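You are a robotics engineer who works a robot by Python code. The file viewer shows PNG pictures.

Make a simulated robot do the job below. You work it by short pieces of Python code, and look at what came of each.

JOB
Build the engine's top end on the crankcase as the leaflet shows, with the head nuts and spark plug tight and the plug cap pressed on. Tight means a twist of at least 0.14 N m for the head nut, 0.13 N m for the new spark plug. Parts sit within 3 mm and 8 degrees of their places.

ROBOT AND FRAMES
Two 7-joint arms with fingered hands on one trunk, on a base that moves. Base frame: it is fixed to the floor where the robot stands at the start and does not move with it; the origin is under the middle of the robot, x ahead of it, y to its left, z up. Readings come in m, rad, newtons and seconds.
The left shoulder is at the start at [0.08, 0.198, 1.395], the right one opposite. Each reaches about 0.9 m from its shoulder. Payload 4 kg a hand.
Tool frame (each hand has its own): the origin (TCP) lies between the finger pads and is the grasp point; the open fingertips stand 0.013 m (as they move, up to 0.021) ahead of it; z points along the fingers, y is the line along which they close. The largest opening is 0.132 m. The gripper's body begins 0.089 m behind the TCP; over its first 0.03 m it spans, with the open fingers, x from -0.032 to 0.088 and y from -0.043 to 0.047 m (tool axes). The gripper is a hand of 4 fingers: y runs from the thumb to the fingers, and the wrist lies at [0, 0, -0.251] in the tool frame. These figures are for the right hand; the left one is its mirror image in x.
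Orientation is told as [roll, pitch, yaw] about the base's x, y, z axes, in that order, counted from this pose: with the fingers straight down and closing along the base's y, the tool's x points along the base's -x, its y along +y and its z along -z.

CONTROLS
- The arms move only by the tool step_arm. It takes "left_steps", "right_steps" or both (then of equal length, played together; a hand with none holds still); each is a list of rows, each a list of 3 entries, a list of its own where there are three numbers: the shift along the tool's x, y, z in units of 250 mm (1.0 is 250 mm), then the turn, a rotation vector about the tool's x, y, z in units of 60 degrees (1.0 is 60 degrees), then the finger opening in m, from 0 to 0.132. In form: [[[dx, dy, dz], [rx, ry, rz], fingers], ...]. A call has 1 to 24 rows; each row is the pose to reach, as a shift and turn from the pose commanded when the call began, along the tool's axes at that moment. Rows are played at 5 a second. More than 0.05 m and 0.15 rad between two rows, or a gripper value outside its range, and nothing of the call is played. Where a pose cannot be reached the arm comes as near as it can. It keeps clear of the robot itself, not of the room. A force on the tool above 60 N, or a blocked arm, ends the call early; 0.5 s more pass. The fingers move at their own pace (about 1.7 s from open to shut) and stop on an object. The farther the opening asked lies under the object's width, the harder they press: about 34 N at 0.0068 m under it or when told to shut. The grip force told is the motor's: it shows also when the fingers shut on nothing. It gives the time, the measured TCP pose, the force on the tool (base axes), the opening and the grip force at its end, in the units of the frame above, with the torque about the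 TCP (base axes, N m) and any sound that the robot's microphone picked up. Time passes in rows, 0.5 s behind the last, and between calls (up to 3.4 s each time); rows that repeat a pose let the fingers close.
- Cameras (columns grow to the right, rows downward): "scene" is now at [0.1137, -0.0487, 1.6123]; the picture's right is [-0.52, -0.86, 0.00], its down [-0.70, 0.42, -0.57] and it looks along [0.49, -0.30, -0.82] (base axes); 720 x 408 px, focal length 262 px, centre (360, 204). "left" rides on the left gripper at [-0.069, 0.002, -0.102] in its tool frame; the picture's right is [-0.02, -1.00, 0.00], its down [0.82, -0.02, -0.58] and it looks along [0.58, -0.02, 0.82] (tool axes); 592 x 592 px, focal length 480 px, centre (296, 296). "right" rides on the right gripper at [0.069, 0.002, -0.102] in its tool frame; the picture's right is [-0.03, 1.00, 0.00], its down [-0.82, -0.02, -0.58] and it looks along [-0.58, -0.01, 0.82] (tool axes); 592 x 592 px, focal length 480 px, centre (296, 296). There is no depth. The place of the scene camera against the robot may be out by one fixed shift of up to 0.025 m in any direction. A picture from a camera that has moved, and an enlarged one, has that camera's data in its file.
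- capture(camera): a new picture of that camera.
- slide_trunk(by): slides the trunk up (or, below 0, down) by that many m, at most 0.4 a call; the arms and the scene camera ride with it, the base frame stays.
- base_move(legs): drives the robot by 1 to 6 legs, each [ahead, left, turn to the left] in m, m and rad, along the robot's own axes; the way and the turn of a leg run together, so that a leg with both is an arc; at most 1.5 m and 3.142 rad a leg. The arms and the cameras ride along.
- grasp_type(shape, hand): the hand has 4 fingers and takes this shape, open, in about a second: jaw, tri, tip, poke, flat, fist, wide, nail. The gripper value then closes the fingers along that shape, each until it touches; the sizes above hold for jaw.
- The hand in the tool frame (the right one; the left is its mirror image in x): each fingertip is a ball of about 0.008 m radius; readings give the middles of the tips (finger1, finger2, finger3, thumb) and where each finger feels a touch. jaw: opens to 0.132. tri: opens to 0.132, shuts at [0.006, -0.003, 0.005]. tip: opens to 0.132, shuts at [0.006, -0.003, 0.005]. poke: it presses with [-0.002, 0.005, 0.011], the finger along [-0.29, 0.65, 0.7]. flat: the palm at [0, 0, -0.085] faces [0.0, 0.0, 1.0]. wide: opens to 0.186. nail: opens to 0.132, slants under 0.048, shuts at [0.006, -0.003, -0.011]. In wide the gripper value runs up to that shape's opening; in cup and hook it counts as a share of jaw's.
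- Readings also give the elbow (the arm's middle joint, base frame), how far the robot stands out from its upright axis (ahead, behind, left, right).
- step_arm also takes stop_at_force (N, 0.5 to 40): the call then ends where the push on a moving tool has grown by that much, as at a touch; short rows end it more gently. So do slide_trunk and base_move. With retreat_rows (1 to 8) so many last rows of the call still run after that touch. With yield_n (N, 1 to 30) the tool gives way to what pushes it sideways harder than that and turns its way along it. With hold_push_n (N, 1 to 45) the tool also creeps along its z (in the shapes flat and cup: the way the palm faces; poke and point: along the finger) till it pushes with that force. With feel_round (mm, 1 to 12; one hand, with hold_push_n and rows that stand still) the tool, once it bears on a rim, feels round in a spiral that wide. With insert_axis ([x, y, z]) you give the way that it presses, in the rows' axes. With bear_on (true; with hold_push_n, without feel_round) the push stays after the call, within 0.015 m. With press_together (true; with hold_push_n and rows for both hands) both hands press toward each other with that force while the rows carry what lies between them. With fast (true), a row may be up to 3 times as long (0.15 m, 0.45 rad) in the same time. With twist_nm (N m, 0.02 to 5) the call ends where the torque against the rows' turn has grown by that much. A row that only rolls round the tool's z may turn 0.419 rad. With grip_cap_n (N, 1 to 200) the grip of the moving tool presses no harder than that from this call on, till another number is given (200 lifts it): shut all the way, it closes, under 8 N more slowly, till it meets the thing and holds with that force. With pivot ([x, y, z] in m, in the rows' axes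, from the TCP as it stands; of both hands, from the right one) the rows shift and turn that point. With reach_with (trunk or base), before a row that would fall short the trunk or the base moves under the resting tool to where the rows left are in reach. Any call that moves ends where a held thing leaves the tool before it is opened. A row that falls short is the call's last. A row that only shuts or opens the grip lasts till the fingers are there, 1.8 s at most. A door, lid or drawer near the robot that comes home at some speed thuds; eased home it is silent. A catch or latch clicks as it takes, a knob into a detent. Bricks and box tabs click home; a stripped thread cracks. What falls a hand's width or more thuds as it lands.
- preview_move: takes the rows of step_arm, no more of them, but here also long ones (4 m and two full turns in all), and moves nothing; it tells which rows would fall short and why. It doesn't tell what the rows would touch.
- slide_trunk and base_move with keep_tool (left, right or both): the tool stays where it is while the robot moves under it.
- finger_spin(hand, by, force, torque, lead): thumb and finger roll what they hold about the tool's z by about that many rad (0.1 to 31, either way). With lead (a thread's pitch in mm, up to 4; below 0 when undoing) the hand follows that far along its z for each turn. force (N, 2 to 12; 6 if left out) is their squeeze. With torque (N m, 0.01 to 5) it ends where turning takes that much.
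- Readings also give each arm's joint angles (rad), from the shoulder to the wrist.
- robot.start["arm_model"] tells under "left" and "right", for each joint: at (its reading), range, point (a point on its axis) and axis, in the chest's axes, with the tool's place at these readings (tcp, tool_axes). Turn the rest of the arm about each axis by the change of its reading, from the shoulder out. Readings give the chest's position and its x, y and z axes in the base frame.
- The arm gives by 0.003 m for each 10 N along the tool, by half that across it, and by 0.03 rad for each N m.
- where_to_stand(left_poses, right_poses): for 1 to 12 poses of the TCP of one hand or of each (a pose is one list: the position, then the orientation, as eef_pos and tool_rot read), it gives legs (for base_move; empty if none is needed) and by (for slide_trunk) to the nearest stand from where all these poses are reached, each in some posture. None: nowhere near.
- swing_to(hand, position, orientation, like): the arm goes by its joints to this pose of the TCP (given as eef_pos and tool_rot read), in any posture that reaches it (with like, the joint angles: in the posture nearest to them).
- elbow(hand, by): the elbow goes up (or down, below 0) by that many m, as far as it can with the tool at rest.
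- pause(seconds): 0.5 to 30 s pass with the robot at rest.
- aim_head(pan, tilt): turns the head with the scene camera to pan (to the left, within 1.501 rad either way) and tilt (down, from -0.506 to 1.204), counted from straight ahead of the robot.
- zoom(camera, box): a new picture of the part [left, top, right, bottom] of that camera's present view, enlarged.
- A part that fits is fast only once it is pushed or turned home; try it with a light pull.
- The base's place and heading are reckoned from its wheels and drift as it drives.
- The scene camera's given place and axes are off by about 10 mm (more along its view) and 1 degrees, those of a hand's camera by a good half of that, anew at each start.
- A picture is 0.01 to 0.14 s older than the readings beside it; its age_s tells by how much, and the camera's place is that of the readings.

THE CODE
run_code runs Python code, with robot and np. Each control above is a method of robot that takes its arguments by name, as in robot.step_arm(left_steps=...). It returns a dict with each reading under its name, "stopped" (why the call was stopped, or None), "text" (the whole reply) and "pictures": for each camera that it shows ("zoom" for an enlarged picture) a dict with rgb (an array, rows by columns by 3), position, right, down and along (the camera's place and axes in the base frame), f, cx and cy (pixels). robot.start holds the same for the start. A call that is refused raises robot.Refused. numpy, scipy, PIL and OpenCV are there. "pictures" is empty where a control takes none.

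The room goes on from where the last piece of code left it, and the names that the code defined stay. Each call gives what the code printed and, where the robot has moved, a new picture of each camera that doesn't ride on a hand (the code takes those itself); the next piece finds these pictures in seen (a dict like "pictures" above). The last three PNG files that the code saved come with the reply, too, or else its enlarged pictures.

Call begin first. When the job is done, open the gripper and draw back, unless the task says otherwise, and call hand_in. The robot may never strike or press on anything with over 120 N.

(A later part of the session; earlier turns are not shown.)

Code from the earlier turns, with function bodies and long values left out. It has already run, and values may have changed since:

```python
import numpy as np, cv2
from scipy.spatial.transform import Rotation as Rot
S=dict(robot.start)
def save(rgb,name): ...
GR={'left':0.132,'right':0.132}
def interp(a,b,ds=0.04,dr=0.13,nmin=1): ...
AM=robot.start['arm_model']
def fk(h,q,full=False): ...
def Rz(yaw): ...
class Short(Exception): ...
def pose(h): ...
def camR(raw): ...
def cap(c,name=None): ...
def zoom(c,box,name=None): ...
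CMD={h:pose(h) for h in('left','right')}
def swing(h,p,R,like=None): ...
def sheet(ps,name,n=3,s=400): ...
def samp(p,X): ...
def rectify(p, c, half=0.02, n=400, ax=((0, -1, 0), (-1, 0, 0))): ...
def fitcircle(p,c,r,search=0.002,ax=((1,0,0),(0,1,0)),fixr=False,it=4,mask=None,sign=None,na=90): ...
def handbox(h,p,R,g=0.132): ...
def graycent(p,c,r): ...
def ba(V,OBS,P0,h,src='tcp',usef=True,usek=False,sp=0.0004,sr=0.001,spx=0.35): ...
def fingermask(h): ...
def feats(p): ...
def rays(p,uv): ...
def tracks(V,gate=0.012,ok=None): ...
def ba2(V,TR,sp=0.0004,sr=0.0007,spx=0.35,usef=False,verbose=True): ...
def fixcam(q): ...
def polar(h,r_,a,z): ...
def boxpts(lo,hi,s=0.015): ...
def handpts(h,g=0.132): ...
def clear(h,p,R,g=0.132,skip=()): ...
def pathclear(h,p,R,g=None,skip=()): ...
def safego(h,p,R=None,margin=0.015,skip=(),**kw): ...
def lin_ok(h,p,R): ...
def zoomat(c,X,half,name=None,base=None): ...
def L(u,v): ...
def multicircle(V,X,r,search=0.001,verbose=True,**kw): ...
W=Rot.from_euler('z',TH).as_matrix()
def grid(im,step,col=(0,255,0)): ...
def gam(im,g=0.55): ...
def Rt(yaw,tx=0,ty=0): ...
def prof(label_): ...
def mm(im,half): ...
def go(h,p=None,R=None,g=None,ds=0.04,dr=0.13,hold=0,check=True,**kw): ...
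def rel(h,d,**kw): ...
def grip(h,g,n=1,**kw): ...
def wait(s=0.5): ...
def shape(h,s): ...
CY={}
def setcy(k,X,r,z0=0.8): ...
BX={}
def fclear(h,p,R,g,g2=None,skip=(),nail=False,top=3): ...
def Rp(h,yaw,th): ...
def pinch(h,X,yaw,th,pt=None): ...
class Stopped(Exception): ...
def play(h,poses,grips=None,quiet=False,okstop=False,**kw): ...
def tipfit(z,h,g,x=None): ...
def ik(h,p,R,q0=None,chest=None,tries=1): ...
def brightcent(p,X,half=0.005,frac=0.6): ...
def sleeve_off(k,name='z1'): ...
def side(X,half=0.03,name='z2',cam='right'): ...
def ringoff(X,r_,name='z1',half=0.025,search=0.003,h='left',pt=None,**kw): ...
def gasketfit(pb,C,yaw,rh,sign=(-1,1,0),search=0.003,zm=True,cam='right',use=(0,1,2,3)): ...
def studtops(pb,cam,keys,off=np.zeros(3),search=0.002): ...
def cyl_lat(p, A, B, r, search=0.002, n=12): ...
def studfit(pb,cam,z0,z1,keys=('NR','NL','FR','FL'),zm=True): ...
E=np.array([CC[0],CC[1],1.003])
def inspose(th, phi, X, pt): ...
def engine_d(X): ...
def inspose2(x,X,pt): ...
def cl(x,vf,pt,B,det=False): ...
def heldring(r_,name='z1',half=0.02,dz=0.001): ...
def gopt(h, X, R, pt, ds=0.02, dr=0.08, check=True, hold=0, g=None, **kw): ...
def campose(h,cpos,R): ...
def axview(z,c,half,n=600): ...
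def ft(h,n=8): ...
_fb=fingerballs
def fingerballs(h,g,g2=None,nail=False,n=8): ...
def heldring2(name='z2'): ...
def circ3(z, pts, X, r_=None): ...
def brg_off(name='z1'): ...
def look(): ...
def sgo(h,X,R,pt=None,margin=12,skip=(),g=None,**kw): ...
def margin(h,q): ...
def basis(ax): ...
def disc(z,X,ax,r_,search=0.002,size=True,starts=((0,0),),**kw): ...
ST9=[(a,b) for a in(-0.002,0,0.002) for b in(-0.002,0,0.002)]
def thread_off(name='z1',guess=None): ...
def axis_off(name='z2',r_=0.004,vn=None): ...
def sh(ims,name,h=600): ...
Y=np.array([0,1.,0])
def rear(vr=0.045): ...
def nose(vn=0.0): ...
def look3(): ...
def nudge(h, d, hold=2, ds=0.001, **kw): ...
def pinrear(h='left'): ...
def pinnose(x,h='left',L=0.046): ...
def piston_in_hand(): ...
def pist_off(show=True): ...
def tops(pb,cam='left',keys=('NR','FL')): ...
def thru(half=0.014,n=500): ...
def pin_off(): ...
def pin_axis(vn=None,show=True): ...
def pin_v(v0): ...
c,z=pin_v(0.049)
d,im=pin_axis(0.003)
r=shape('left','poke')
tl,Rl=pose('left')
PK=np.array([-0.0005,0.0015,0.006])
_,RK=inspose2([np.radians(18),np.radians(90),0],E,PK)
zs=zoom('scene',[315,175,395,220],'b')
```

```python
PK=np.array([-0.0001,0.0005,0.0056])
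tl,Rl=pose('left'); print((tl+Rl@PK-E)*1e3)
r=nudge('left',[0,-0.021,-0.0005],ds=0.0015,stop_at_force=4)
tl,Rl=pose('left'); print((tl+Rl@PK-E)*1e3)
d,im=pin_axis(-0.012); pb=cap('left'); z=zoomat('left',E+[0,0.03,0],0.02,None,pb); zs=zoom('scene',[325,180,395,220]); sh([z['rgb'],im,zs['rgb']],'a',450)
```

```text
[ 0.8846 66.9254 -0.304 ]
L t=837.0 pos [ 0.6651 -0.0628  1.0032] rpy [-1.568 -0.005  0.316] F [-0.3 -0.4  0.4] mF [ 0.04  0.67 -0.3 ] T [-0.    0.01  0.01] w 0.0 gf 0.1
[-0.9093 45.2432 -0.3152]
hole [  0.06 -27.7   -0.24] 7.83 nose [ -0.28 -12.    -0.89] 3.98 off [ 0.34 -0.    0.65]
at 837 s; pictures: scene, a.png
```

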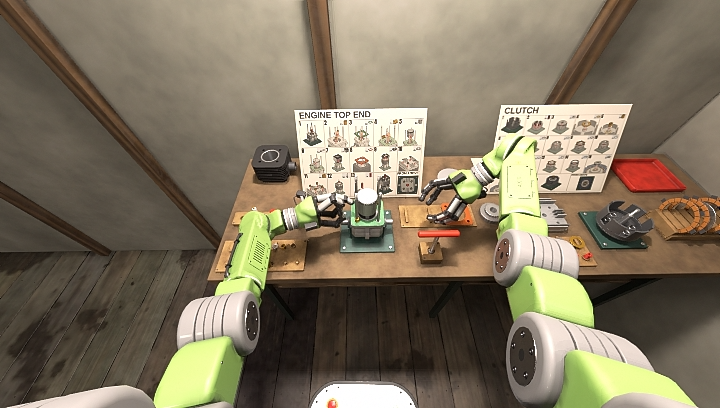

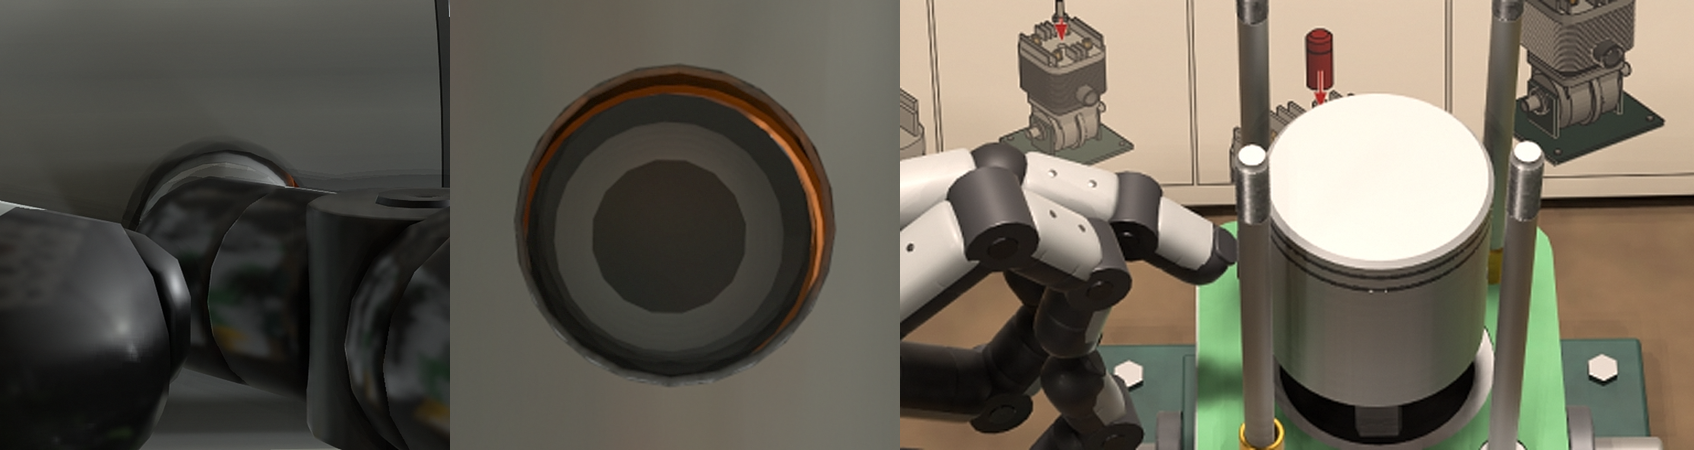

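```python
r=nudge('left',[0.0006,-0.008,-0.0003],ds=0.001,stop_at_force=4)
tl,Rl=pose('left'); print((tl+Rl@PK-E)*1e3)
d,im=pin_axis(-0.019); pb=cap('left'); z=zoomat('left',E+[0,0.03,0],0.02,None,pb); zs=zoom('scene',[325,180,395,220]); sh([z['rgb'],im,zs['rgb']],'a',450)
```

```text
L t=839.4 pos [ 0.6661 -0.0717  1.0015] rpy [-1.568 -0.005  0.316] F [0.3 0.6 0.1] mF [ 0.3  -0.03 -0.3 ] T [-0.01  0.01  0.04] w 0.0 gf 0.0
[ 0.0531 36.3273 -2.0152]
hole [  0.03 -27.7   -0.17] 7.78 nose [ -0.3  -19.    -0.93] 4.01 off [ 0.33 -0.    0.75]
at 839 s; pictures: scene, a.png
```

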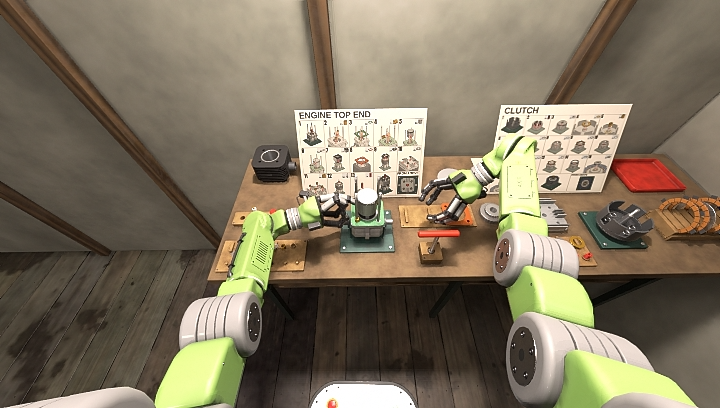

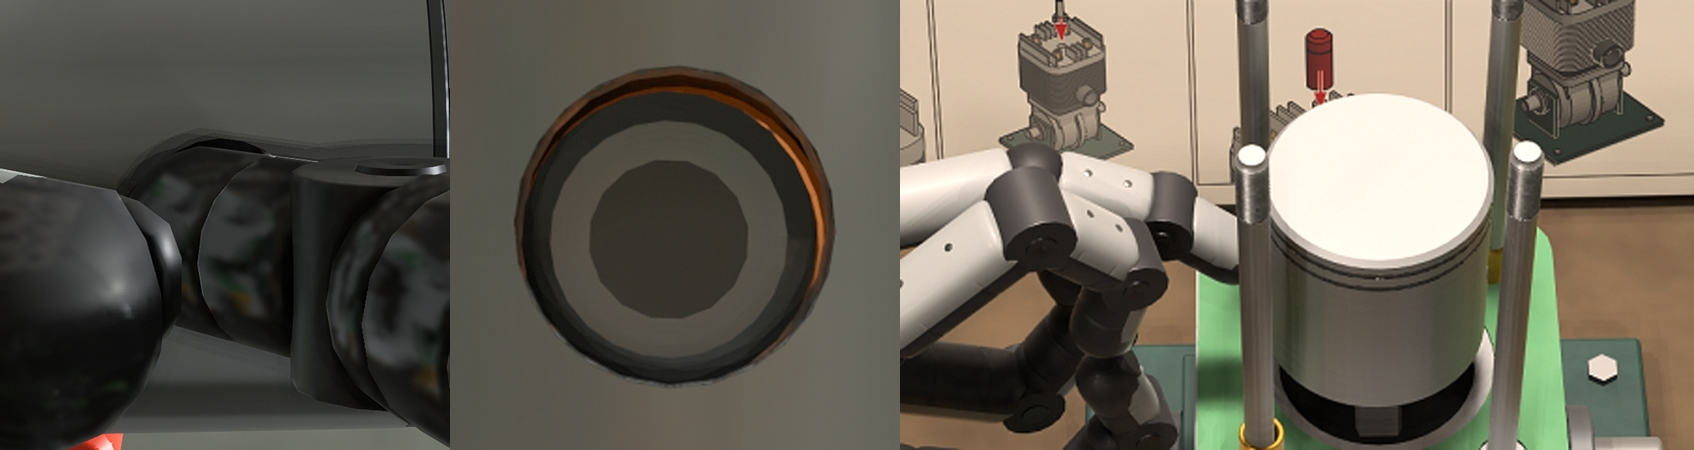

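```python
PUSH=(CMD['left'][0].copy(),CMD['left'][1].copy())
r=nudge('left',[0,0.03,0],ds=0.005,hold=0,quiet=True)
r=nudge('left',[0.0,0.0,0.0]+np.array([-0.02,0.0,0]),ds=0.01,hold=2)
pb=cap('left','a'); z=zoomat('left',E+[0,0.027,0],0.014,'b',pb); print((z['position']-E)*1e3)
```

```text
L t=842.1 pos [ 0.6482 -0.0425  1.0014] rpy [-1.569 -0.003  0.315] F [-0.3  0.   0. ] mF [-0.01 -0.36 -0.14] T [ 0.03  0.01 -0.01] w 0.0 gf 0.1
[ 12.2628 191.8322  -1.7836]
at 842 s; pictures: scene, a.png, b.png
```

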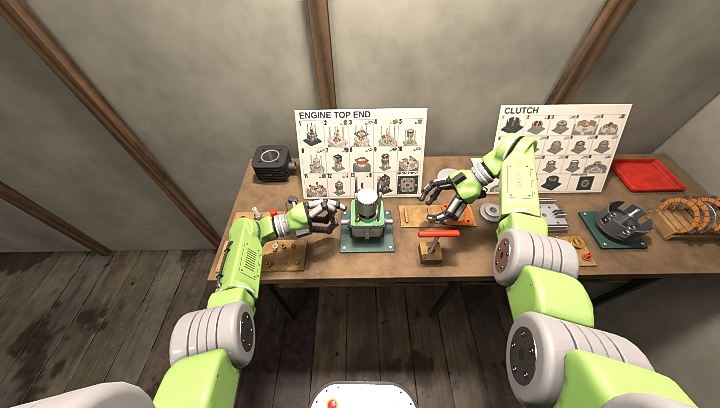

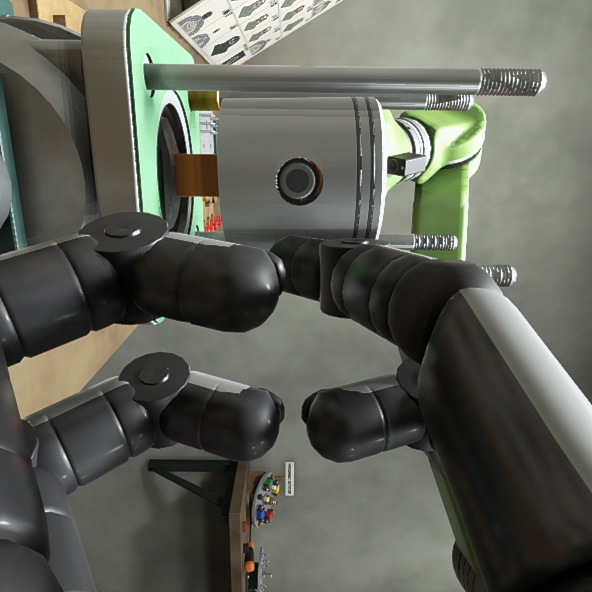

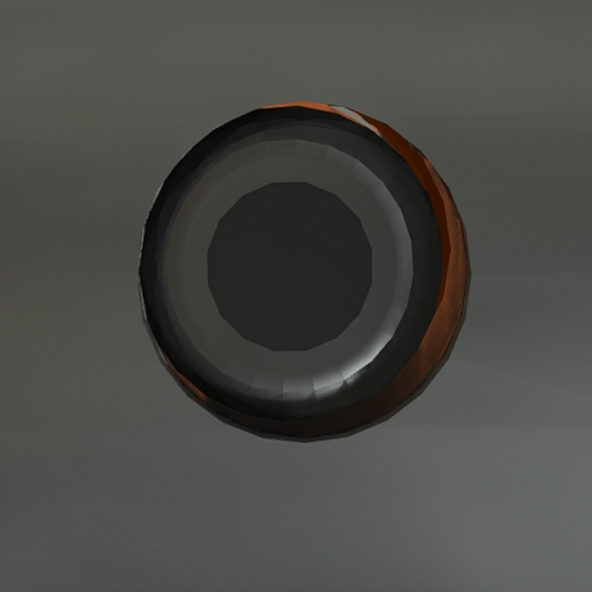

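```python
def rim_and_disc(z,sgn=1,vd=0.026):
    # top and bottom of the rim lie at |v|=28.3 mm
    ch,rh,eh=disc(z,E+[0.0003,sgn*0.0282,0],Y,0.0078,0.0015,size=False,starts=ST9,mask=lambda t:np.abs(np.sin(t)*basis(Y)[1][2]+np.cos(t)*basis(Y)[0][2])>0.5)
    cd,rd,ed=disc(z,np.array([ch[0],E[1]+sgn*0.0282,ch[2]-0.0007]),Y,0.004,0.0015,size=False,starts=ST9)
    v=cd-z['position']; sl=v[2]/v[1]
    print('hole',((ch-E)*1e3).round(2),'%.2f'%(rh*1e3),'disc',((cd-E)*1e3).round(2),'%.2f'%(rd*1e3),'dz %.2f slope %.3f'%((cd-ch)[2]*1e3,sl)); return (cd-ch)[2],sl
A0=rim_and_disc(z)
r=nudge('left',[0,0,0.06],ds=0.02,hold=2)
pb=cap('left','a'); z=zoomat('left',E+[0,0.027,0],0.014,'b',pb); A1=rim_and_disc(z)
dv=-(A1[0]-A0[0])/(A1[1]-A0[1]); print('rear v rel. piston centre %.2f mm'%(28.2+dv*1e3))
```

```text
hole [ 1.01 28.2   0.32] 7.81 disc [-1.11 28.2  -3.  ] 3.97 dz -3.32 slope 0.007
L t=843.2 pos [ 0.6466 -0.0397  1.0611] rpy [-1.569 -0.003  0.315] F [-0.1  0.2  0.2] mF [0.18 0.04 0.52] T [-0.05  0.03 -0.02] w 0.0 gf 0.1
hole [-1.5  28.2  -1.14] 7.78 disc [-2.5  28.2  -3.56] 3.96 dz -2.42 slope 0.373
rear v rel. piston centre 25.74 mm
at 843 s; pictures: scene, a.png, b.png
```

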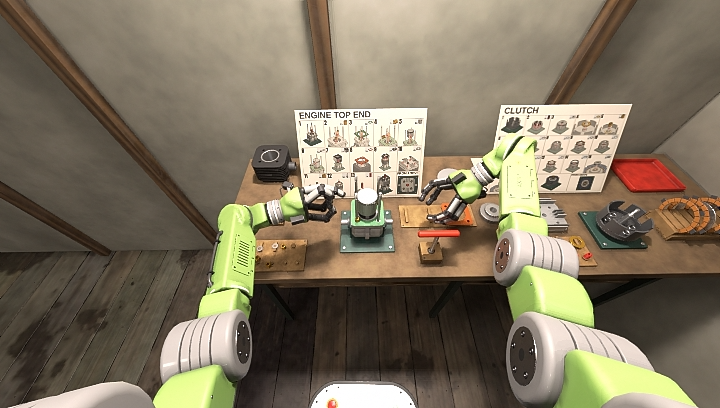

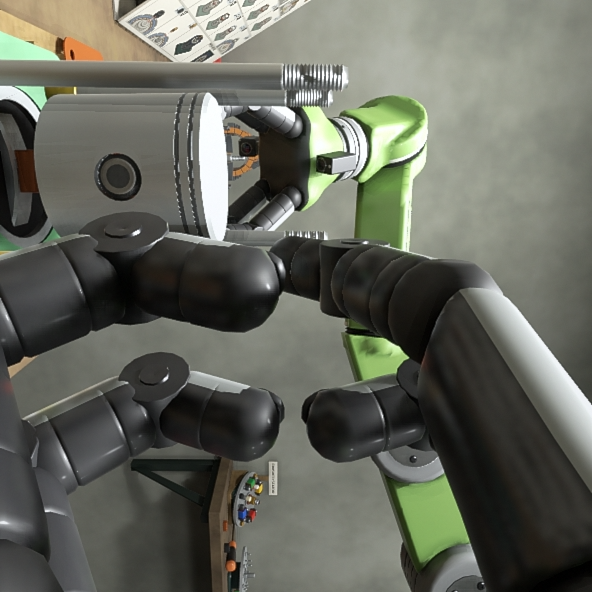

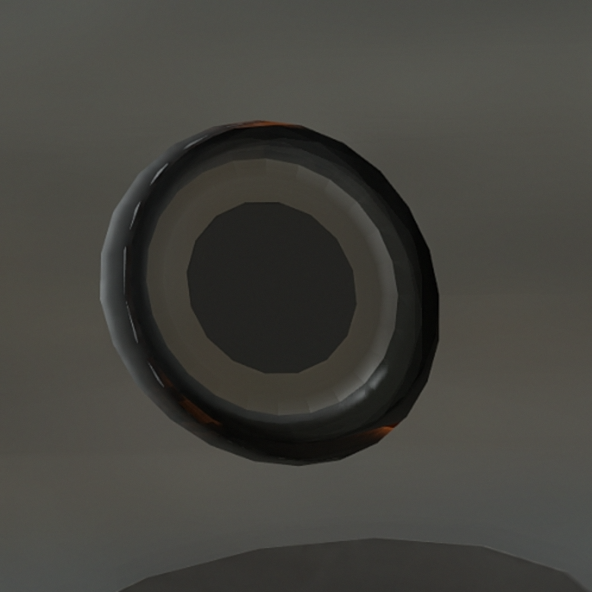

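```python
gopt('left',PUSH[0]+[0,0.025,0.0005],PUSH[1],np.zeros(3),ds=0.02)
p,R=PUSH
r=play('left',interp(CMD['left'],(p+[0,0.004,0.0005],R),0.003)+[(p+[0,0.004,0.0005],R)]*2,stop_at_force=3)
tl,Rl=pose('left'); print((tl+Rl@PK-E)*1e3)
r=nudge('left',[0,-0.007,0],ds=0.0007,stop_at_force=3.5)
tl,Rl=pose('left'); print((tl+Rl@PK-E)*1e3)
pb=cap('left'); z0=zoomat('left',E+[0,0.03,0],0.02,None,pb)
r=nudge('left',[0,0.033,0],ds=0.005,hold=0,quiet=True)
r=nudge('left',[-0.02,0,0.06],ds=0.02,hold=2)
pb=cap('left'); z=zoomat('left',E+[0,0.027,0],0.014,None,pb); d,im=pin_axis(-0.023)
sh([z0['rgb'],gam(z['rgb'],0.7),im],'a',592)
```

```text
L t=844.5 pos [ 0.6675 -0.0468  1.0044] rpy [-1.575 -0.003  0.312] F [-0.3  0.2  0. ]  T [0.   0.   0.01] w 0.0 gf 0.0
L t=846.4 pos [ 0.6667 -0.0682  1.0033] rpy [-1.573 -0.004  0.312] F [ 0.3 -0.1 -0.1] mF [0.35 0.1  0.02] T [-0.01 -0.03  0.  ] w 0.0 gf 0.1
[ 0.6465 39.8518 -0.1873]
L t=849.0 pos [ 0.6666 -0.0747  1.004 ] rpy [-1.574 -0.003  0.312] F [ 0.4  1.2 -0.3] mF [0.31 0.8  0.41] T [ 0.02 -0.04 -0.01] w 0.0 gf 0.1
[ 0.5278 33.3522  0.5182]
L t=852.1 pos [ 0.6446 -0.0428  1.0633] rpy [-1.573 -0.001  0.311] F [-0.8  0.3 -0.3] mF [-0.08 -0.37  0.25] T [-0.    0.01  0.  ] w 0.0 gf 0.2
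hole [  0.32 -27.7   -0.6 ] 7.83 nose [  0.02 -23.    -1.29] 4.00 off [ 0.3  -0.    0.69]
at 852 s; pictures: scene, a.png
```

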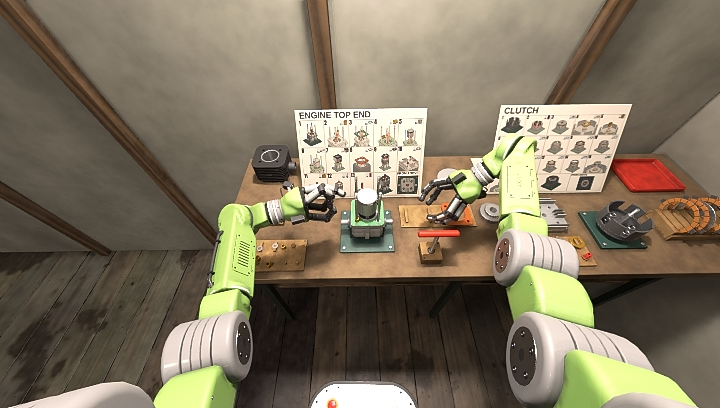

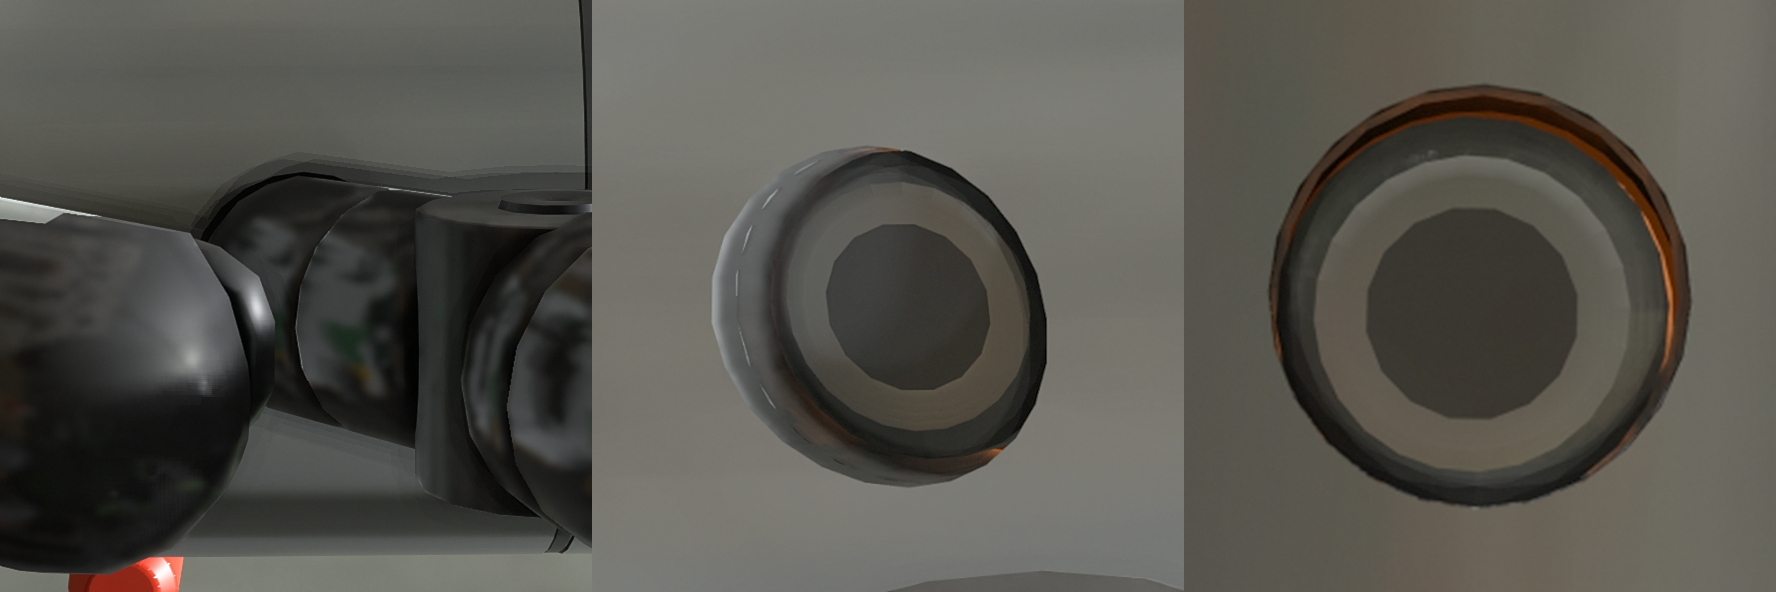

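```python
r=rel('right',[0,0,0.09],ds=0.02,hold=2)
pr=cap('right'); z=zoomat('right',E+[0,-0.027,0],0.014,None,pr); v=E+[0,-0.028,0]-z['position']; print(v*1e3, v[2]/v[1])
im=gam(rectify(z,E+[0,-0.0282,0],0.012,600,((1,0,0),(0,0,-1))),0.7); save(grid(im,25),'a.png'); save(pr['rgb'][::-1,::-1],'b.png')
```

```text
R t=853.6 pos [ 0.6562 -0.2945  1.0717] rpy [ 0.003 -0.759  1.731] F [ 0.6 -0.1  0.1] mF [-0.01 -0.32 -0.16] T [ 0.   -0.02 -0.01] w 0.0501 gf 0.0
[  0.3364 260.6319 -91.2966] -0.3502895174435299
at 854 s; pictures: scene, a.png, b.png
```

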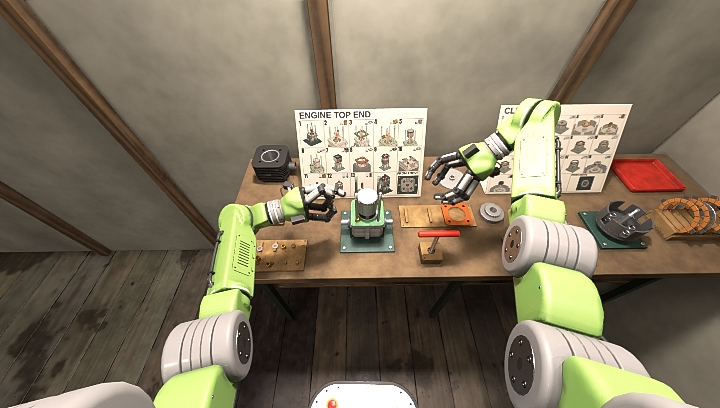

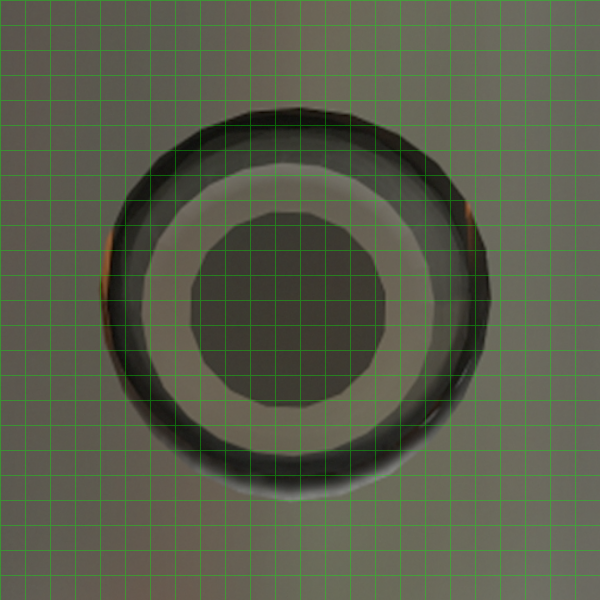

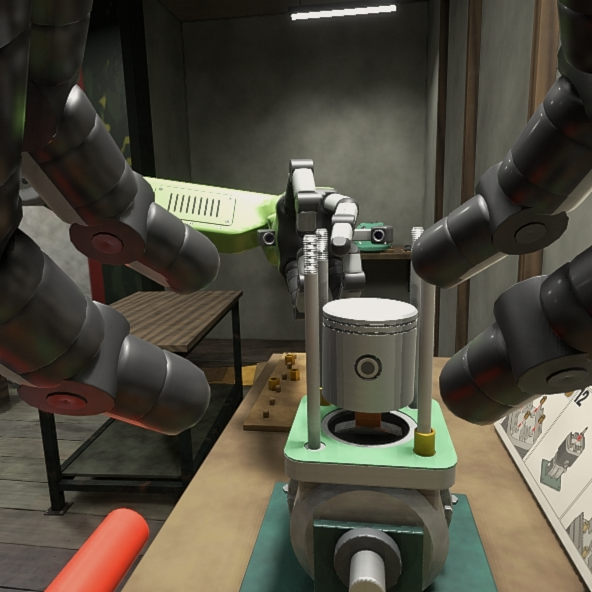

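```python
def pokeballs(h):
    s=-1 if h=='left' else 1; out=[]
    chains=[[(0,0.0005,0.0056,0.008),(s*0.007,-0.015,-0.011,0.0082),(s*0.014,-0.040,-0.043,0.0095),(s*0.018,-0.028,-0.09,0.010)]]
    for x,sy in((-s*0.018,1),(-s*0.018,-1),(s*0.018,1)):
        chains.append([(x,sy*0.011,-0.033,0.008),(x,sy*0.035,-0.033,0.0085),(x,sy*0.06,-0.06,0.0095),(x,sy*0.028,-0.09,0.010)])
    for ch in chains:
        ch=np.array(ch)
        for i in range(3):
            for t in np.linspace(0,1,8): out.append(ch[i]*(1-t)+ch[i+1]*t)
    B=_fb(h,0.03); return np.vstack([out,B[96:]])
def bclear(B,p,R,skip=(),top=3):
    X=B[:,:3]@R.T+p; out=[]
    for k,(x,y,r_,z0,z1) in CY.items():
        if k in skip: continue
        d=np.hypot(np.maximum(np.hypot(X[:,0]-x,X[:,1]-y)-r_,0),np.maximum(np.maximum(X[:,2]-z1,z0-X[:,2]),0))-B[:,3]; out.append((round(float(d.min())*1e3,1),k))
    for k,(lo,hi) in BX.items():
        if k in skip: continue
        d=np.linalg.norm(np.maximum(np.maximum(np.array(lo)-X,X-np.array(hi)),0),axis=1)-B[:,3]; out.append((round(float(d.min())*1e3,1),k))
    return sorted(out)[:top]
BP=pokeballs('right'); dth=np.array([-0.29,0.65,0.7]); res=[]
print(S['right_joint angles'])
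for az in (50,65,80,95,110):
  for el in (15,25,35,45):
    for roll in range(0,360,30):
        a,e_=np.radians(az),np.radians(el); zt=np.array([np.cos(a)*np.cos(e_),np.sin(a)*np.cos(e_),-np.sin(e_)])
        x0=np.array([0,0,1.])-zt*zt[2]; x0/=np.linalg.norm(x0); R=np.c_[x0,np.cross(zt,x0),zt]@Rot.from_rotvec([0,0,np.radians(roll)]).as_matrix()
        al=(R@dth)[1]
        if al<0.75: continue
        p=E+[0,-0.034,0]-R@PK; c=bclear(BP,p,R,skip=('pist','rod')); cp=bclear(BP[8:],p,R,top=1)
        if c[0][0]<6: continue
        e,q=ik('right',p,R,tries=1)
        if e<0.002: res.append((az,el,roll,round(al,2),c[:2],cp,q.round(2)))
for x in res: print(x)
```

```text
[0.279, 0.557, 0.731, 0.51, 2.62, 2.852, -1.482]
at 854 s; pictures: none, as the robot has not moved
```

```python
res=[]
for az in (50,65,80,95,110):
  for el in (15,25,35,45):
    for roll in range(0,360,30):
        a,e_=np.radians(az),np.radians(el); zt=np.array([np.cos(a)*np.cos(e_),np.sin(a)*np.cos(e_),-np.sin(e_)])
        x0=np.array([0,0,1.])-zt*zt[2]; x0/=np.linalg.norm(x0); R=np.c_[x0,np.cross(zt,x0),zt]@Rot.from_rotvec([0,0,np.radians(roll)]).as_matrix()
        al=(R@dth)[1]
        if al<0.6: continue
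        p=E+[0,-0.035,0]-R@PK; c=bclear(BP,p,R,skip=('pist','rod')); cp=bclear(BP[8:],p,R,skip=[k for k in list(CY)+list(BX) if k!='pist'],top=1)
        if c[0][0]<1: continue
        e,q=ik('right',p,R,tries=1)
        res.append((az,el,roll,round(float(al),2),c[:2],cp,round(float(e),3),q.round(2)))
for x in sorted(res,key=lambda x:(x[6]>0.002,-x[4][0][0]))[:30]: print(x)
```

```text
(95, 25, 240, 0.92, [(19.2, 'stNR'), (19.3, 'stFR')], [(20.5, 'pist')], 0.423, array([ 0.03,  0.91, -0.21,  1.04,  2.84,  2.65, -0.08]))
(95, 15, 270, 0.87, [(18.9, 'stNR'), (19.4, 'stFR')], [(19.2, 'pist')], 0.561, array([ 0.06,  0.95, -0.21,  0.94,  2.84,  2.72,  0.31]))
(110, 15, 240, 0.78, [(17.8, 'stFR'), (19.2, 'stNR')], [(17.7, 'pist')], 0.482, array([ 0.05,  1.02, -0.21,  0.77,  2.84,  2.7 , -0.4 ]))
(110, 15, 30, 0.64, [(17.1, 'stFR'), (18.6, 'stNR')], [(13.7, 'pist')], 0.927, array([-0.04,  0.72, -0.21,  1.5 ,  2.84,  2.47, -2.98]))
(80, 15, 270, 0.78, [(16.8, 'stNR'), (19.4, 'stFR')], [(17.9, 'pist')], 0.677, array([ 0.04,  0.82, -0.21,  1.25,  2.84,  2.65,  0.67]))
(110, 25, 240, 0.85, [(16.8, 'stFR'), (19.2, 'stNR')], [(19.5, 'pist')], 0.339, array([ 0.03,  1.02, -0.21,  0.81,  2.84,  2.65, -0.32]))
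(95, 25, 210, 0.84, [(16.7, 'stFR'), (16.9, 'stNR')], [(19.6, 'pist')], 0.424, array([ 0.03,  0.91, -0.21,  1.04,  2.84,  2.65, -0.6 ]))
(80, 15, 180, 0.85, [(16.6, 'stFR'), (18.8, 'stNR')], [(20.0, 'pist')], 0.677, array([ 0.04,  0.82, -0.21,  1.25,  2.84,  2.65, -0.9 ]))
(95, 15, 210, 0.79, [(16.4, 'stFR'), (19.2, 'stNR')], [(18.3, 'pist')], 0.563, array([ 0.06,  0.95, -0.21,  0.94,  2.84,  2.72, -0.73]))
(95, 15, 300, 0.83, [(16.3, 'stNR'), (19.3, 'stFR')], [(19.5, 'pist')], 0.56, array([ 0.06,  0.95, -0.21,  0.94,  2.84,  2.72,  0.83]))
(80, 15, 120, 0.66, [(15.3, 'stFR'), (19.3, 'stNR')], [(15.3, 'pist')], 0.676, array([ 0.04,  0.82, -0.21,  1.25,  2.84,  2.65, -1.95]))
(95, 25, 300, 0.86, [(15.0, 'stFR'), (16.5, 'stNR')], [(20.1, 'pist')], 0.421, array([ 0.04,  0.91, -0.21,  1.04,  2.84,  2.66,  0.97]))
(80, 15, 150, 0.77, [(14.9, 'stFR'), (19.3, 'stNR')], [(18.5, 'pist')], 0.677, array([ 0.04,  0.82, -0.21,  1.25,  2.84,  2.65, -1.42]))
(65, 25, 120, 0.66, [(14.6, 'stNR'), (17.3, 'stFR')], [(14.8, 'pist')], 0.559, array([-0.07,  0.54, -0.21,  1.82,  2.84,  2.25, -1.16]))
(80, 25, 150, 0.72, [(14.3, 'stFR'), (19.3, 'stNR')], [(17.4, 'pist')], 0.523, array([ 0.01,  0.76, -0.21,  1.39,  2.84,  2.56, -1.25]))
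(95, 15, 240, 0.85, [(14.3, 'wrench'), (19.2, 'stNR')], [(18.7, 'pist')], 0.562, array([ 0.06,  0.95, -0.21,  0.94,  2.84,  2.72, -0.21]))
(95, 35, 240, 0.97, [(14.0, 'stNR'), (18.7, 'stFR')], [(18.5, 'pist')], 0.28, array([ 0.02,  0.87, -0.21,  1.16,  2.84,  2.6 ,  0.04]))
(95, 15, 330, 0.75, [(13.9, 'stNR'), (19.3, 'stFR')], [(18.5, 'pist')], 0.559, array([ 0.06,  0.95, -0.21,  0.94,  2.84,  2.72,  1.36]))
(65, 15, 120, 0.76, [(13.6, 'wrench'), (17.3, 'stNR')], [(16.9, 'pist')], 0.731, array([-0.07,  0.53, -0.21,  1.85,  2.84,  2.23, -1.13]))
(80, 25, 180, 0.86, [(13.5, 'stNR'), (16.6, 'stFR')], [(20.2, 'pist')], 0.523, array([ 0.01,  0.76, -0.21,  1.39,  2.84,  2.56, -0.72]))
(95, 15, 0, 0.66, [(13.4, 'stNR'), (19.3, 'stFR')], [(15.9, 'pist')], 1.022, array([-0.12,  0.49, -0.21,  1.88,  2.84,  2.14, -2.98]))
(110, 15, 0, 0.79, [(13.3, 'stFR'), (17.2, 'stNR')], [(17.9, 'pist')], 0.477, array([ 0.05,  1.02, -0.21,  0.77,  2.84,  2.71,  1.69]))
(95, 25, 270, 0.93, [(13.0, 'stFR'), (17.3, 'stNR')], [(20.8, 'pist')], 0.422, array([ 0.04,  0.91, -0.21,  1.04,  2.84,  2.66,  0.44]))
(110, 35, 240, 0.9, [(12.9, 'stFR'), (19.2, 'stNR')], [(17.3, 'pist')], 0.195, array([ 0.01,  1.  , -0.21,  0.87,  2.84,  2.6 , -0.25]))
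(110, 15, 300, 0.93, [(12.6, 'stFR'), (18.8, 'stNR')], [(21.0, 'pist')], 0.479, array([ 0.05,  1.02, -0.21,  0.77,  2.84,  2.71,  0.65]))
(110, 25, 210, 0.68, [(12.5, 'stFR'), (19.2, 'stNR')], [(17.2, 'pist')], 0.34, array([ 0.03,  1.02, -0.21,  0.81,  2.84,  2.65, -0.84]))
(95, 25, 180, 0.7, [(12.4, 'stFR'), (19.3, 'stNR')], [(17.8, 'pist')], 0.424, array([ 0.03,  0.92, -0.21,  1.04,  2.84,  2.65, -1.12]))
(110, 15, 270, 0.89, [(12.4, 'stFR'), (19.2, 'stNR')], [(19.7, 'pist')], 0.481, array([ 0.05,  1.02, -0.21,  0.77,  2.84,  2.71,  0.12]))
(80, 25, 240, 0.93, [(12.3, 'stNR'), (12.4, 'wrench')], [(20.6, 'pist')], 0.523, array([ 0.01,  0.76, -0.21,  1.39,  2.84,  2.56,  0.32]))
(80, 25, 300, 0.7, [(12.3, 'stNR'), (19.3, 'stFR')], [(17.7, 'pist')], 0.522, array([ 0.01,  0.76, -0.21,  1.4 ,  2.84,  2.56,  1.37]))
at 854 s; pictures: none, as the robot has not moved
```

```python
def mkR(az,el,roll):
    a,e_=np.radians(az),np.radians(el); zt=np.array([np.cos(a)*np.cos(e_),np.sin(a)*np.cos(e_),-np.sin(e_)])
    x0=np.array([0,0,1.])-zt*zt[2]; x0/=np.linalg.norm(x0); return np.c_[x0,np.cross(zt,x0),zt]@Rot.from_rotvec([0,0,np.radians(roll)]).as_matrix()
print(AM['right']['range'])
for az,el,roll in((95,25,240),(95,35,240),(80,35,210),(95,45,240),(110,45,260),(100,50,250),(100,55,250),(80,25,240),(65,35,210)):
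    R=mkR(az,el,roll); p=E+[0,-0.035,0]-R@PK; e0,q0=ik('right',p,R); e,q=ik('right',p,R,tries=12)
    print((az,el,roll),'%.2f'%(R@dth)[1],bclear(BP,p,R,skip=('pist','rod'),top=2),'%.3f'%e0,q0.round(2),'%.3f'%e,q.round(2))
```

```text
[[-1.8675, 1.8675], [-1.15192, 2.16421], [-0.45379, 1.65806], [0.03491, 2.56563], [-2.86234, 2.86234], [-2.86234, 2.86234], [-3.00197, 3.00197]]
(95, 25, 240) 0.92 [(19.2, 'stNR'), (19.3, 'stFR')] 0.423 [ 0.03  0.91 -0.21  1.04  2.84  2.65 -0.08] 0.000 [ 0.13  0.93 -0.43  1.08 -2.84  2.26  0.13]
(95, 35, 240) 0.97 [(14.0, 'stNR'), (18.7, 'stFR')] 0.280 [ 0.02  0.87 -0.21  1.16  2.84  2.6   0.04] 0.000 [ 0.09  0.74 -0.13  1.12  1.84 -2.33 -1.22]
(80, 35, 210) 0.96 [(2.7, 'stNR'), (19.0, 'stFR')] 0.362 [-0.01  0.72 -0.21  1.48  2.84  2.49 -0.09] 0.000 [ 0.1   0.14  0.87  0.67  1.6  -1.96 -1.87]
(95, 45, 240) 0.99 [(6.9, 'stNR'), (14.3, 'stFR')] 0.132 [-0.    0.82 -0.21  1.27  2.84  2.54  0.14] 0.000 [ 0.04  0.75 -0.16  1.27  1.73 -2.4  -1.09]
(110, 45, 260) 0.98 [(4.7, 'stFR'), (7.7, 'stNR')] 0.049 [ 0.    0.97 -0.21  0.96  2.84  2.56  0.17] 0.000 [ 0.01  0.77  0.62  0.05  1.49 -2.18 -1.36]
(100, 50, 250) 0.99 [(1.1, 'stNR'), (9.0, 'stFR')] 0.032 [-0.01  0.83 -0.21  1.24  2.84  2.53  0.25] 0.000 [ 0.    0.63  0.2   0.99  1.67 -2.45 -0.96]
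(100, 55, 250) 0.98 [(-4.3, 'stNR'), (7.5, 'stFR')] 0.000 [-0.03  0.55  0.4   0.9   2.84  2.44  0.3 ] 0.000 [-0.03  0.55  0.4   0.9   2.84  2.44  0.3 ]
(80, 25, 240) 0.93 [(12.3, 'stNR'), (12.4, 'wrench')] 0.523 [ 0.01  0.76 -0.21  1.39  2.84  2.56  0.32] 0.000 [ 0.14  0.29  0.41  0.99  1.79 -1.99 -1.33]
(65, 35, 210) 1.00 [(-4.7, 'stNR'), (11.2, 'wrench')] 0.386 [-0.07  0.55 -0.21  1.8   2.84  2.26  0.39] 0.000 [ 0.08  0.39 -0.13  1.7   1.49 -1.88 -1.52]
at 854 s; pictures: none, as the robot has not moved
```

```python
res=[]
for az in (95,105,115,125,135):
  for el in (42,48,54,60):
    for roll in range(0,360,15):
        R=mkR(az,el,roll); al=(R@dth)[1]
        if al<0.45: continue
        p=E+[0,-0.034,0]-R@PK; c=bclear(BP,p,R,skip=('pist','rod')); cp=bclear(BP[3:],p,R,skip=[k for k in list(CY)+list(BX) if k!='pist'],top=1)
        if c[0][0]<4: continue
        e,q=ik('right',p,R,tries=1)
        if e<0.002: res.append((az,el,roll,round(float(al),2),c[:2],cp,q.round(2)))
for x in sorted(res,key=lambda x:-x[4][0][0])[:30]: print(x)
```

```text
(115, 48, 240, 0.87, [(6.1, 'stFR'), (9.0, 'stNR')], [(6.8, 'pist')], array([-0.01,  0.9 ,  0.04,  0.71,  2.84,  2.52, -0.24]))
(105, 54, 240, 0.93, [(4.7, 'stNR'), (8.7, 'stFR')], [(7.2, 'pist')], array([-0.03,  0.6 ,  0.42,  0.77,  2.84,  2.44,  0.02]))
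at 854 s; pictures: none, as the robot has not moved
```

```python
r=nudge('left',[-0.02,0.08,0.04],ds=0.03,hold=0)
tr,Rr=pose('right')
for tgt in ([0.62,-0.40,1.22],[0.64,-0.38,1.2],[0.66,-0.36,1.18]):
    if lin_ok('right',np.array(tgt),Rr): print('ok',tgt); break
sgo('right',np.array(tgt),Rr,margin=10)
print(S['right_joint angles'])
RPK=mkR(80,25,240); pt_=np.array([0.63,-0.36,1.22]); e,q=ik('right',pt_,RPK,q0=[0.14,0.29,0.41,0.99,1.79,-1.99,-1.33]); print(e,q)
q0=np.array(S['right_joint angles']); cp=W.T@np.array(S['chest position']); cR=W.T@np.array(S['chest axes']).T
for t in np.linspace(0,1,9): print((cp+cR@fk('right',q0+(q-q0)*t)[0]).round(3))
```

```text
L t=855.0 pos [0.6262 0.0365 1.1031] rpy [-1.573 -0.002  0.312] F [-0.2 -0.6 -0.7]  T [-0.03  0.03 -0.03] w 0.0 gf 0.0
Traceback (most recent call last):
  File "code183", line 6, in <module>
    sgo('right',np.array(tgt),Rr,margin=10)
    ~~~^^^^^^^^^^^^^^^^^^^^^^^^^^^^^^^^^^^^
  File "code107", line 7, in sgo
    return gopt(h,X,R,pt,g=g,**kw)
  File "code76", line 8, in gopt
    if check: chk(h,ps_)
              ~~~^^^^^^^
  File "code9", line 7, in chk
    if 'fall short' in t: raise Short(t.split('\n')[0])
                          ^^^^^^^^^^^^^^^^^^^^^^^^^^^^^
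Short: right hand would fall short: row 4, 5 (row 4: joint 4, 6 at its end (1 is at the shoulder); short by 0.015 m and 0.0 rad; the last pose is in reach with the trunk moved by 0.05 m; with reach_with the robot looks for a place from which the rows are in reach)
at 855 s; pictures: scene
```

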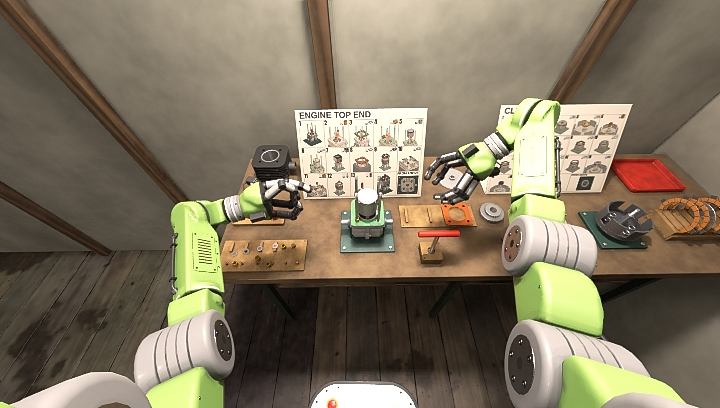

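```python
def leaf_d(X):
    # distance in front of the leaflets' plane (both lean back 30 deg from u=0.805, z=0.86, top at z=1.16)
    Yp=np.c_[X[:,0]-0.805,X[:,2]-0.86]; t=np.clip(Yp@[0.5,0.866],0,0.35); d=np.linalg.norm(Yp-t[:,None]*[0.5,0.866],axis=1)
    return np.hypot(d,np.maximum(X[:,1]-0.105,0))
def qpath(h,q1,q0=None,n=25,B=None):
    q0=np.array(S[h+'_joint angles']) if q0 is None else q0; cp=W.T@np.array(S['chest position']); cR=W.T@np.array(S['chest axes']).T
    B=fingerballs(h,max(GR[h],0.02)) if B is None else B; out=[]; ps=[]
    for t in np.linspace(0,1,n):
        p,A=fk(h,q0+(q1-q0)*t); p=cp+cR@p; R=cR@A; X=B[:,:3]@R.T+p; ps.append(p)
        out+= [bclear(B,p,R,top=1)[0],(round(float((leaf_d(X)-B[:,3]).min())*1e3,1),'leaf'),(round(float((X[:,2]-B[:,3]).min()-0.9)*1e3,1),'table')]
    ps=np.array(ps); a=ps[-1]-ps[0]; t=np.clip((ps-ps[0])@a/(a@a),0,1); dev=np.linalg.norm(ps-ps[0]-t[:,None]*a,axis=1).max()
    return min(out),round(dev,3),round(ps[:,2].min(),3)
for pt_ in ([0.63,-0.36,1.22],[0.60,-0.45,1.15],[0.62,-0.40,1.12],[0.55,-0.5,1.25]):
  for Rn,R in (('poke',RPK),('down0',Rz(0)),('down90',Rz(1.57)),('fw',mkR(30,40,200))):
    e,q=ik('right',np.array(pt_),R,q0=[0.14,0.29,0.41,0.99,1.79,-1.99,-1.33])
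    if e<0.003: print(pt_,Rn,q.round(2),qpath('right',q))
```

```text
Traceback (most recent call last):
  File "code184", line 15, in <module>
    for Rn,R in (('poke',RPK),('down0',Rz(0)),('down90',Rz(1.57)),('fw',mkR(30,40,200))):
                         ^^^
NameError: name 'RPK' is not defined
at 855 s; pictures: none, as the robot has not moved
```

```python
RPK=mkR(80,25,240)
for pt_ in ([0.63,-0.36,1.22],[0.60,-0.45,1.15],[0.62,-0.40,1.12],[0.55,-0.5,1.25]):
  for Rn,R in (('poke',RPK),('down0',Rz(0)),('down90',Rz(1.57)),('fw',mkR(30,40,200))):
    e,q=ik('right',np.array(pt_),R,q0=[0.14,0.29,0.41,0.99,1.79,-1.99,-1.33])
    if e<0.003: print(pt_,Rn,q.round(2),qpath('right',q))
print(AM['right']['axis'])
```

```text
[0.63, -0.36, 1.22] poke [ 0.55  0.42  1.27  0.16  2.47 -2.82 -0.75] ((59.4, 'wrench'), np.float64(0.385), np.float64(1.017))
[0.63, -0.36, 1.22] fw [ 0.45 -0.02  1.03  1.54  1.65 -2.39 -0.84] ((58.7, 'wrench'), np.float64(0.355), np.float64(1.023))
[0.6, -0.45, 1.15] down0 [ 0.3   0.25  1.57  0.23  1.27 -2.84 -0.63] ((57.6, 'wrench'), np.float64(0.398), np.float64(1.023))
[0.6, -0.45, 1.15] down90 [ 0.3   0.25  1.57  0.24  1.28 -2.84 -2.2 ] ((58.2, 'wrench'), np.float64(0.398), np.float64(1.023))
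[0.6, -0.45, 1.15] fw [ 0.69 -0.02  0.84  1.53  1.74 -2.36 -1.12] ((55.3, 'wrench'), np.float64(0.359), np.float64(1.012))
[0.62, -0.4, 1.12] poke [ 0.62  0.44  0.99  0.23  2.35 -2.79 -1.  ] ((55.3, 'wrench'), np.float64(0.392), np.float64(1.003))
[0.62, -0.4, 1.12] down0 [ 0.19  0.22  1.44  0.39  1.24 -2.8  -0.56] ((56.6, 'wrench'), np.float64(0.4), np.float64(1.018))
[0.62, -0.4, 1.12] down90 [ 0.19  0.22  1.42  0.42  1.28 -2.84 -2.09] ((57.2, 'wrench'), np.float64(0.401), np.float64(1.018))
[0.62, -0.4, 1.12] fw [ 0.55 -0.06  0.73  1.65  1.55 -2.2  -1.18] ((53.5, 'wrench'), np.float64(0.368), np.float64(1.006))
[0.55, -0.5, 1.25] fw [ 0.87 -0.05  1.37  1.12  2.12 -2.68 -0.88] ((59.6, 'wrench'), np.float64(0.339), np.float64(1.027))
[[0.0013, 0.0002, -1.0], [-0.3617, -0.9323, -0.0007], [-0.3617, -0.9323, -0.0007], [-0.3617, -0.9323, -0.0007], [0.8328, -0.3234, 0.4494], [0.867, -0.0066, -0.4983], [0.0021, 0.0003, -1.0]]
at 855 s; pictures: none, as the robot has not moved
```

```python
def qpose(h,q):
    cp=W.T@np.array(S['chest position']); cR=W.T@np.array(S['chest axes']).T; p,A=fk(h,q); return cp+cR@p,cR@A
e,q1=ik('right',np.array([0.62,-0.33,1.10]),RPK,q0=[0.14,0.29,0.41,0.99,1.79,-1.99,-1.33]); print(e,q1.round(2))
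q0=np.array(S['right_joint angles']); qs=[q0+(q1-q0)*t for t in (0.22,0.45,0.72,1.0)]
qa=q0
for q in qs:
    print(qpose('right',q)[0].round(3),q.round(2),qpath('right',q,qa)); qa=q
```

```text
6.550828304749717e-05 [ 0.51  0.23  0.86  0.71  2.32 -2.67 -0.9 ]
[ 0.752 -0.547  1.015] [ 0.33  0.49  0.76  0.55  2.55  1.64 -1.35] ((53.3, 'wrench'), np.float64(0.04), np.float64(0.999))
[ 0.85  -0.649  1.221] [ 0.38  0.41  0.79  0.6   2.49  0.36 -1.22] ((80.4, 'leaf'), np.float64(0.044), np.float64(1.015))
[ 0.797 -0.429  1.352] [ 0.44  0.32  0.83  0.66  2.4  -1.13 -1.06] ((105.1, 'leaf'), np.float64(0.06), np.float64(1.221))
[ 0.62 -0.33  1.1 ] [ 0.51  0.23  0.86  0.71  2.32 -2.67 -0.9 ] ((77.4, 'wrench'), np.float64(0.062), np.float64(1.1))
at 855 s; pictures: none, as the robot has not moved
```

```python
for q in qs:
    p,R=qpose('right',q)
    swing('right',p,R,like=q); print(S['right_joint angles'])
    assert np.abs(np.array(S['right_joint angles'])-q).max()<0.6
```

```text
R t=857.6 pos [ 0.7533 -0.5472  1.0155] rpy [-0.215  0.387  2.027] F [-0.4 -0.5 -0.1]  T [0.01 0.02 0.01] w 0.0504 gf 0.1
[0.328, 0.492, 0.677, 0.641, 2.548, 1.651, -1.361]
R t=860.4 pos [ 0.85   -0.6498  1.2303] rpy [ 1.164  1.462 -2.561] F [ 0.2 -0.6  0. ]  T [-0.01  0.01  0.  ] w 0.0504 gf 0.1
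[0.384, 0.41, 0.759, 0.634, 2.494, 0.368, -1.222]
R t=862.7 pos [ 0.7956 -0.4286  1.3693] rpy [ 2.152  0.263 -0.888] F [-0.6  0.7  0.4]  T [ 0.01 -0.01  0.  ] w 0.0504 gf 0.1
[0.447, 0.33, 0.747, 0.757, 2.381, -1.112, -1.033]
R t=865.0 pos [ 0.6206 -0.3308  1.1204] rpy [ 1.081 -0.475  0.06 ] F [-0.3 -0.4  0.2]  T [-0.02 -0.01 -0.02] w 0.0504 gf 0.0
[0.511, 0.239, 0.796, 0.773, 2.323, -2.669, -0.902]
at 865 s; pictures: scene
```

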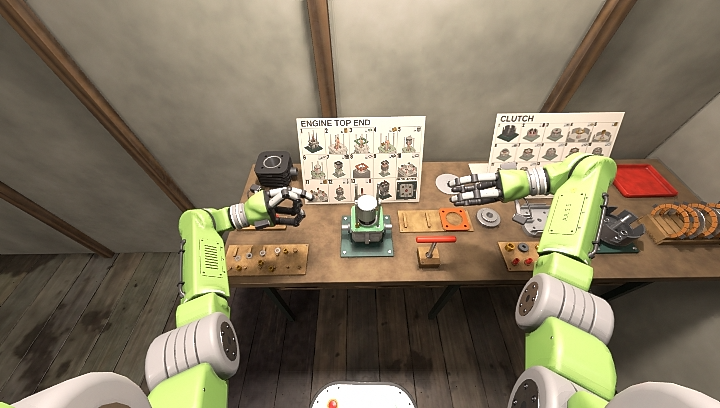

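```python
r=shape('right','poke'); GR['right']=0.0; CMD['right']=pose('right'); r=wait(1.0); print(r['right_fingertips'])
RPK=mkR(90,27,240)
def bgo(h,X,R,pt,B,margin=8,skip=(),**kw):
    p0,Ra=pose(h)
    c=min(bclear(B,x-Rr@pt,Rr,skip=skip)[0] for x,Rr in interp((p0+Ra@pt,Ra),(np.array(X,float),R),0.01,0.06))
    if c[0]<margin: raise Short('too near %s'%(c,))
    return gopt(h,X,R,pt,**kw)
bgo('right',E+[0,-0.10,0.03],RPK,PK,BP,margin=12)
bgo('right',E+[0,-0.052,0.0],RPK,PK,BP,margin=8,ds=0.008,hold=2,stop_at_force=3)
print(S['right_fingertips'],S['right_joint angles'])
pr=cap('right','a'); zs=zoom('scene',[340,175,420,220],'b')
```

```text
[[0.0174, 0.0108, -0.0327], [-0.0185, 0.011, -0.033], [-0.0178, -0.0107, -0.0326], [0.0001, 0.0002, 0.0061]]
R t=870.4 pos [ 0.6683 -0.22    1.0346] rpy [ 1.041 -0.457  0.257] F [ 0.3 -0.5  0.2]  T [-0.02 -0.    0.  ] w 0.0001 gf 0.1
R t=873.3 pos [ 0.6674 -0.1703  1.0061] rpy [ 1.037 -0.461  0.258] F [0.1 0.9 0.3] mF [ 0.36 -0.32 -0.17] T [-0.01  0.01  0.02] w 0.0001 gf 0.1
[[0.0174, 0.0108, -0.0327], [-0.0185, 0.011, -0.033], [-0.0178, -0.0107, -0.0326], [0.0001, 0.0002, 0.0061]] [0.159, 0.51, 0.304, 0.709, 1.82, -2.136, -1.496]
at 873 s; pictures: scene, a.png, b.png
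```

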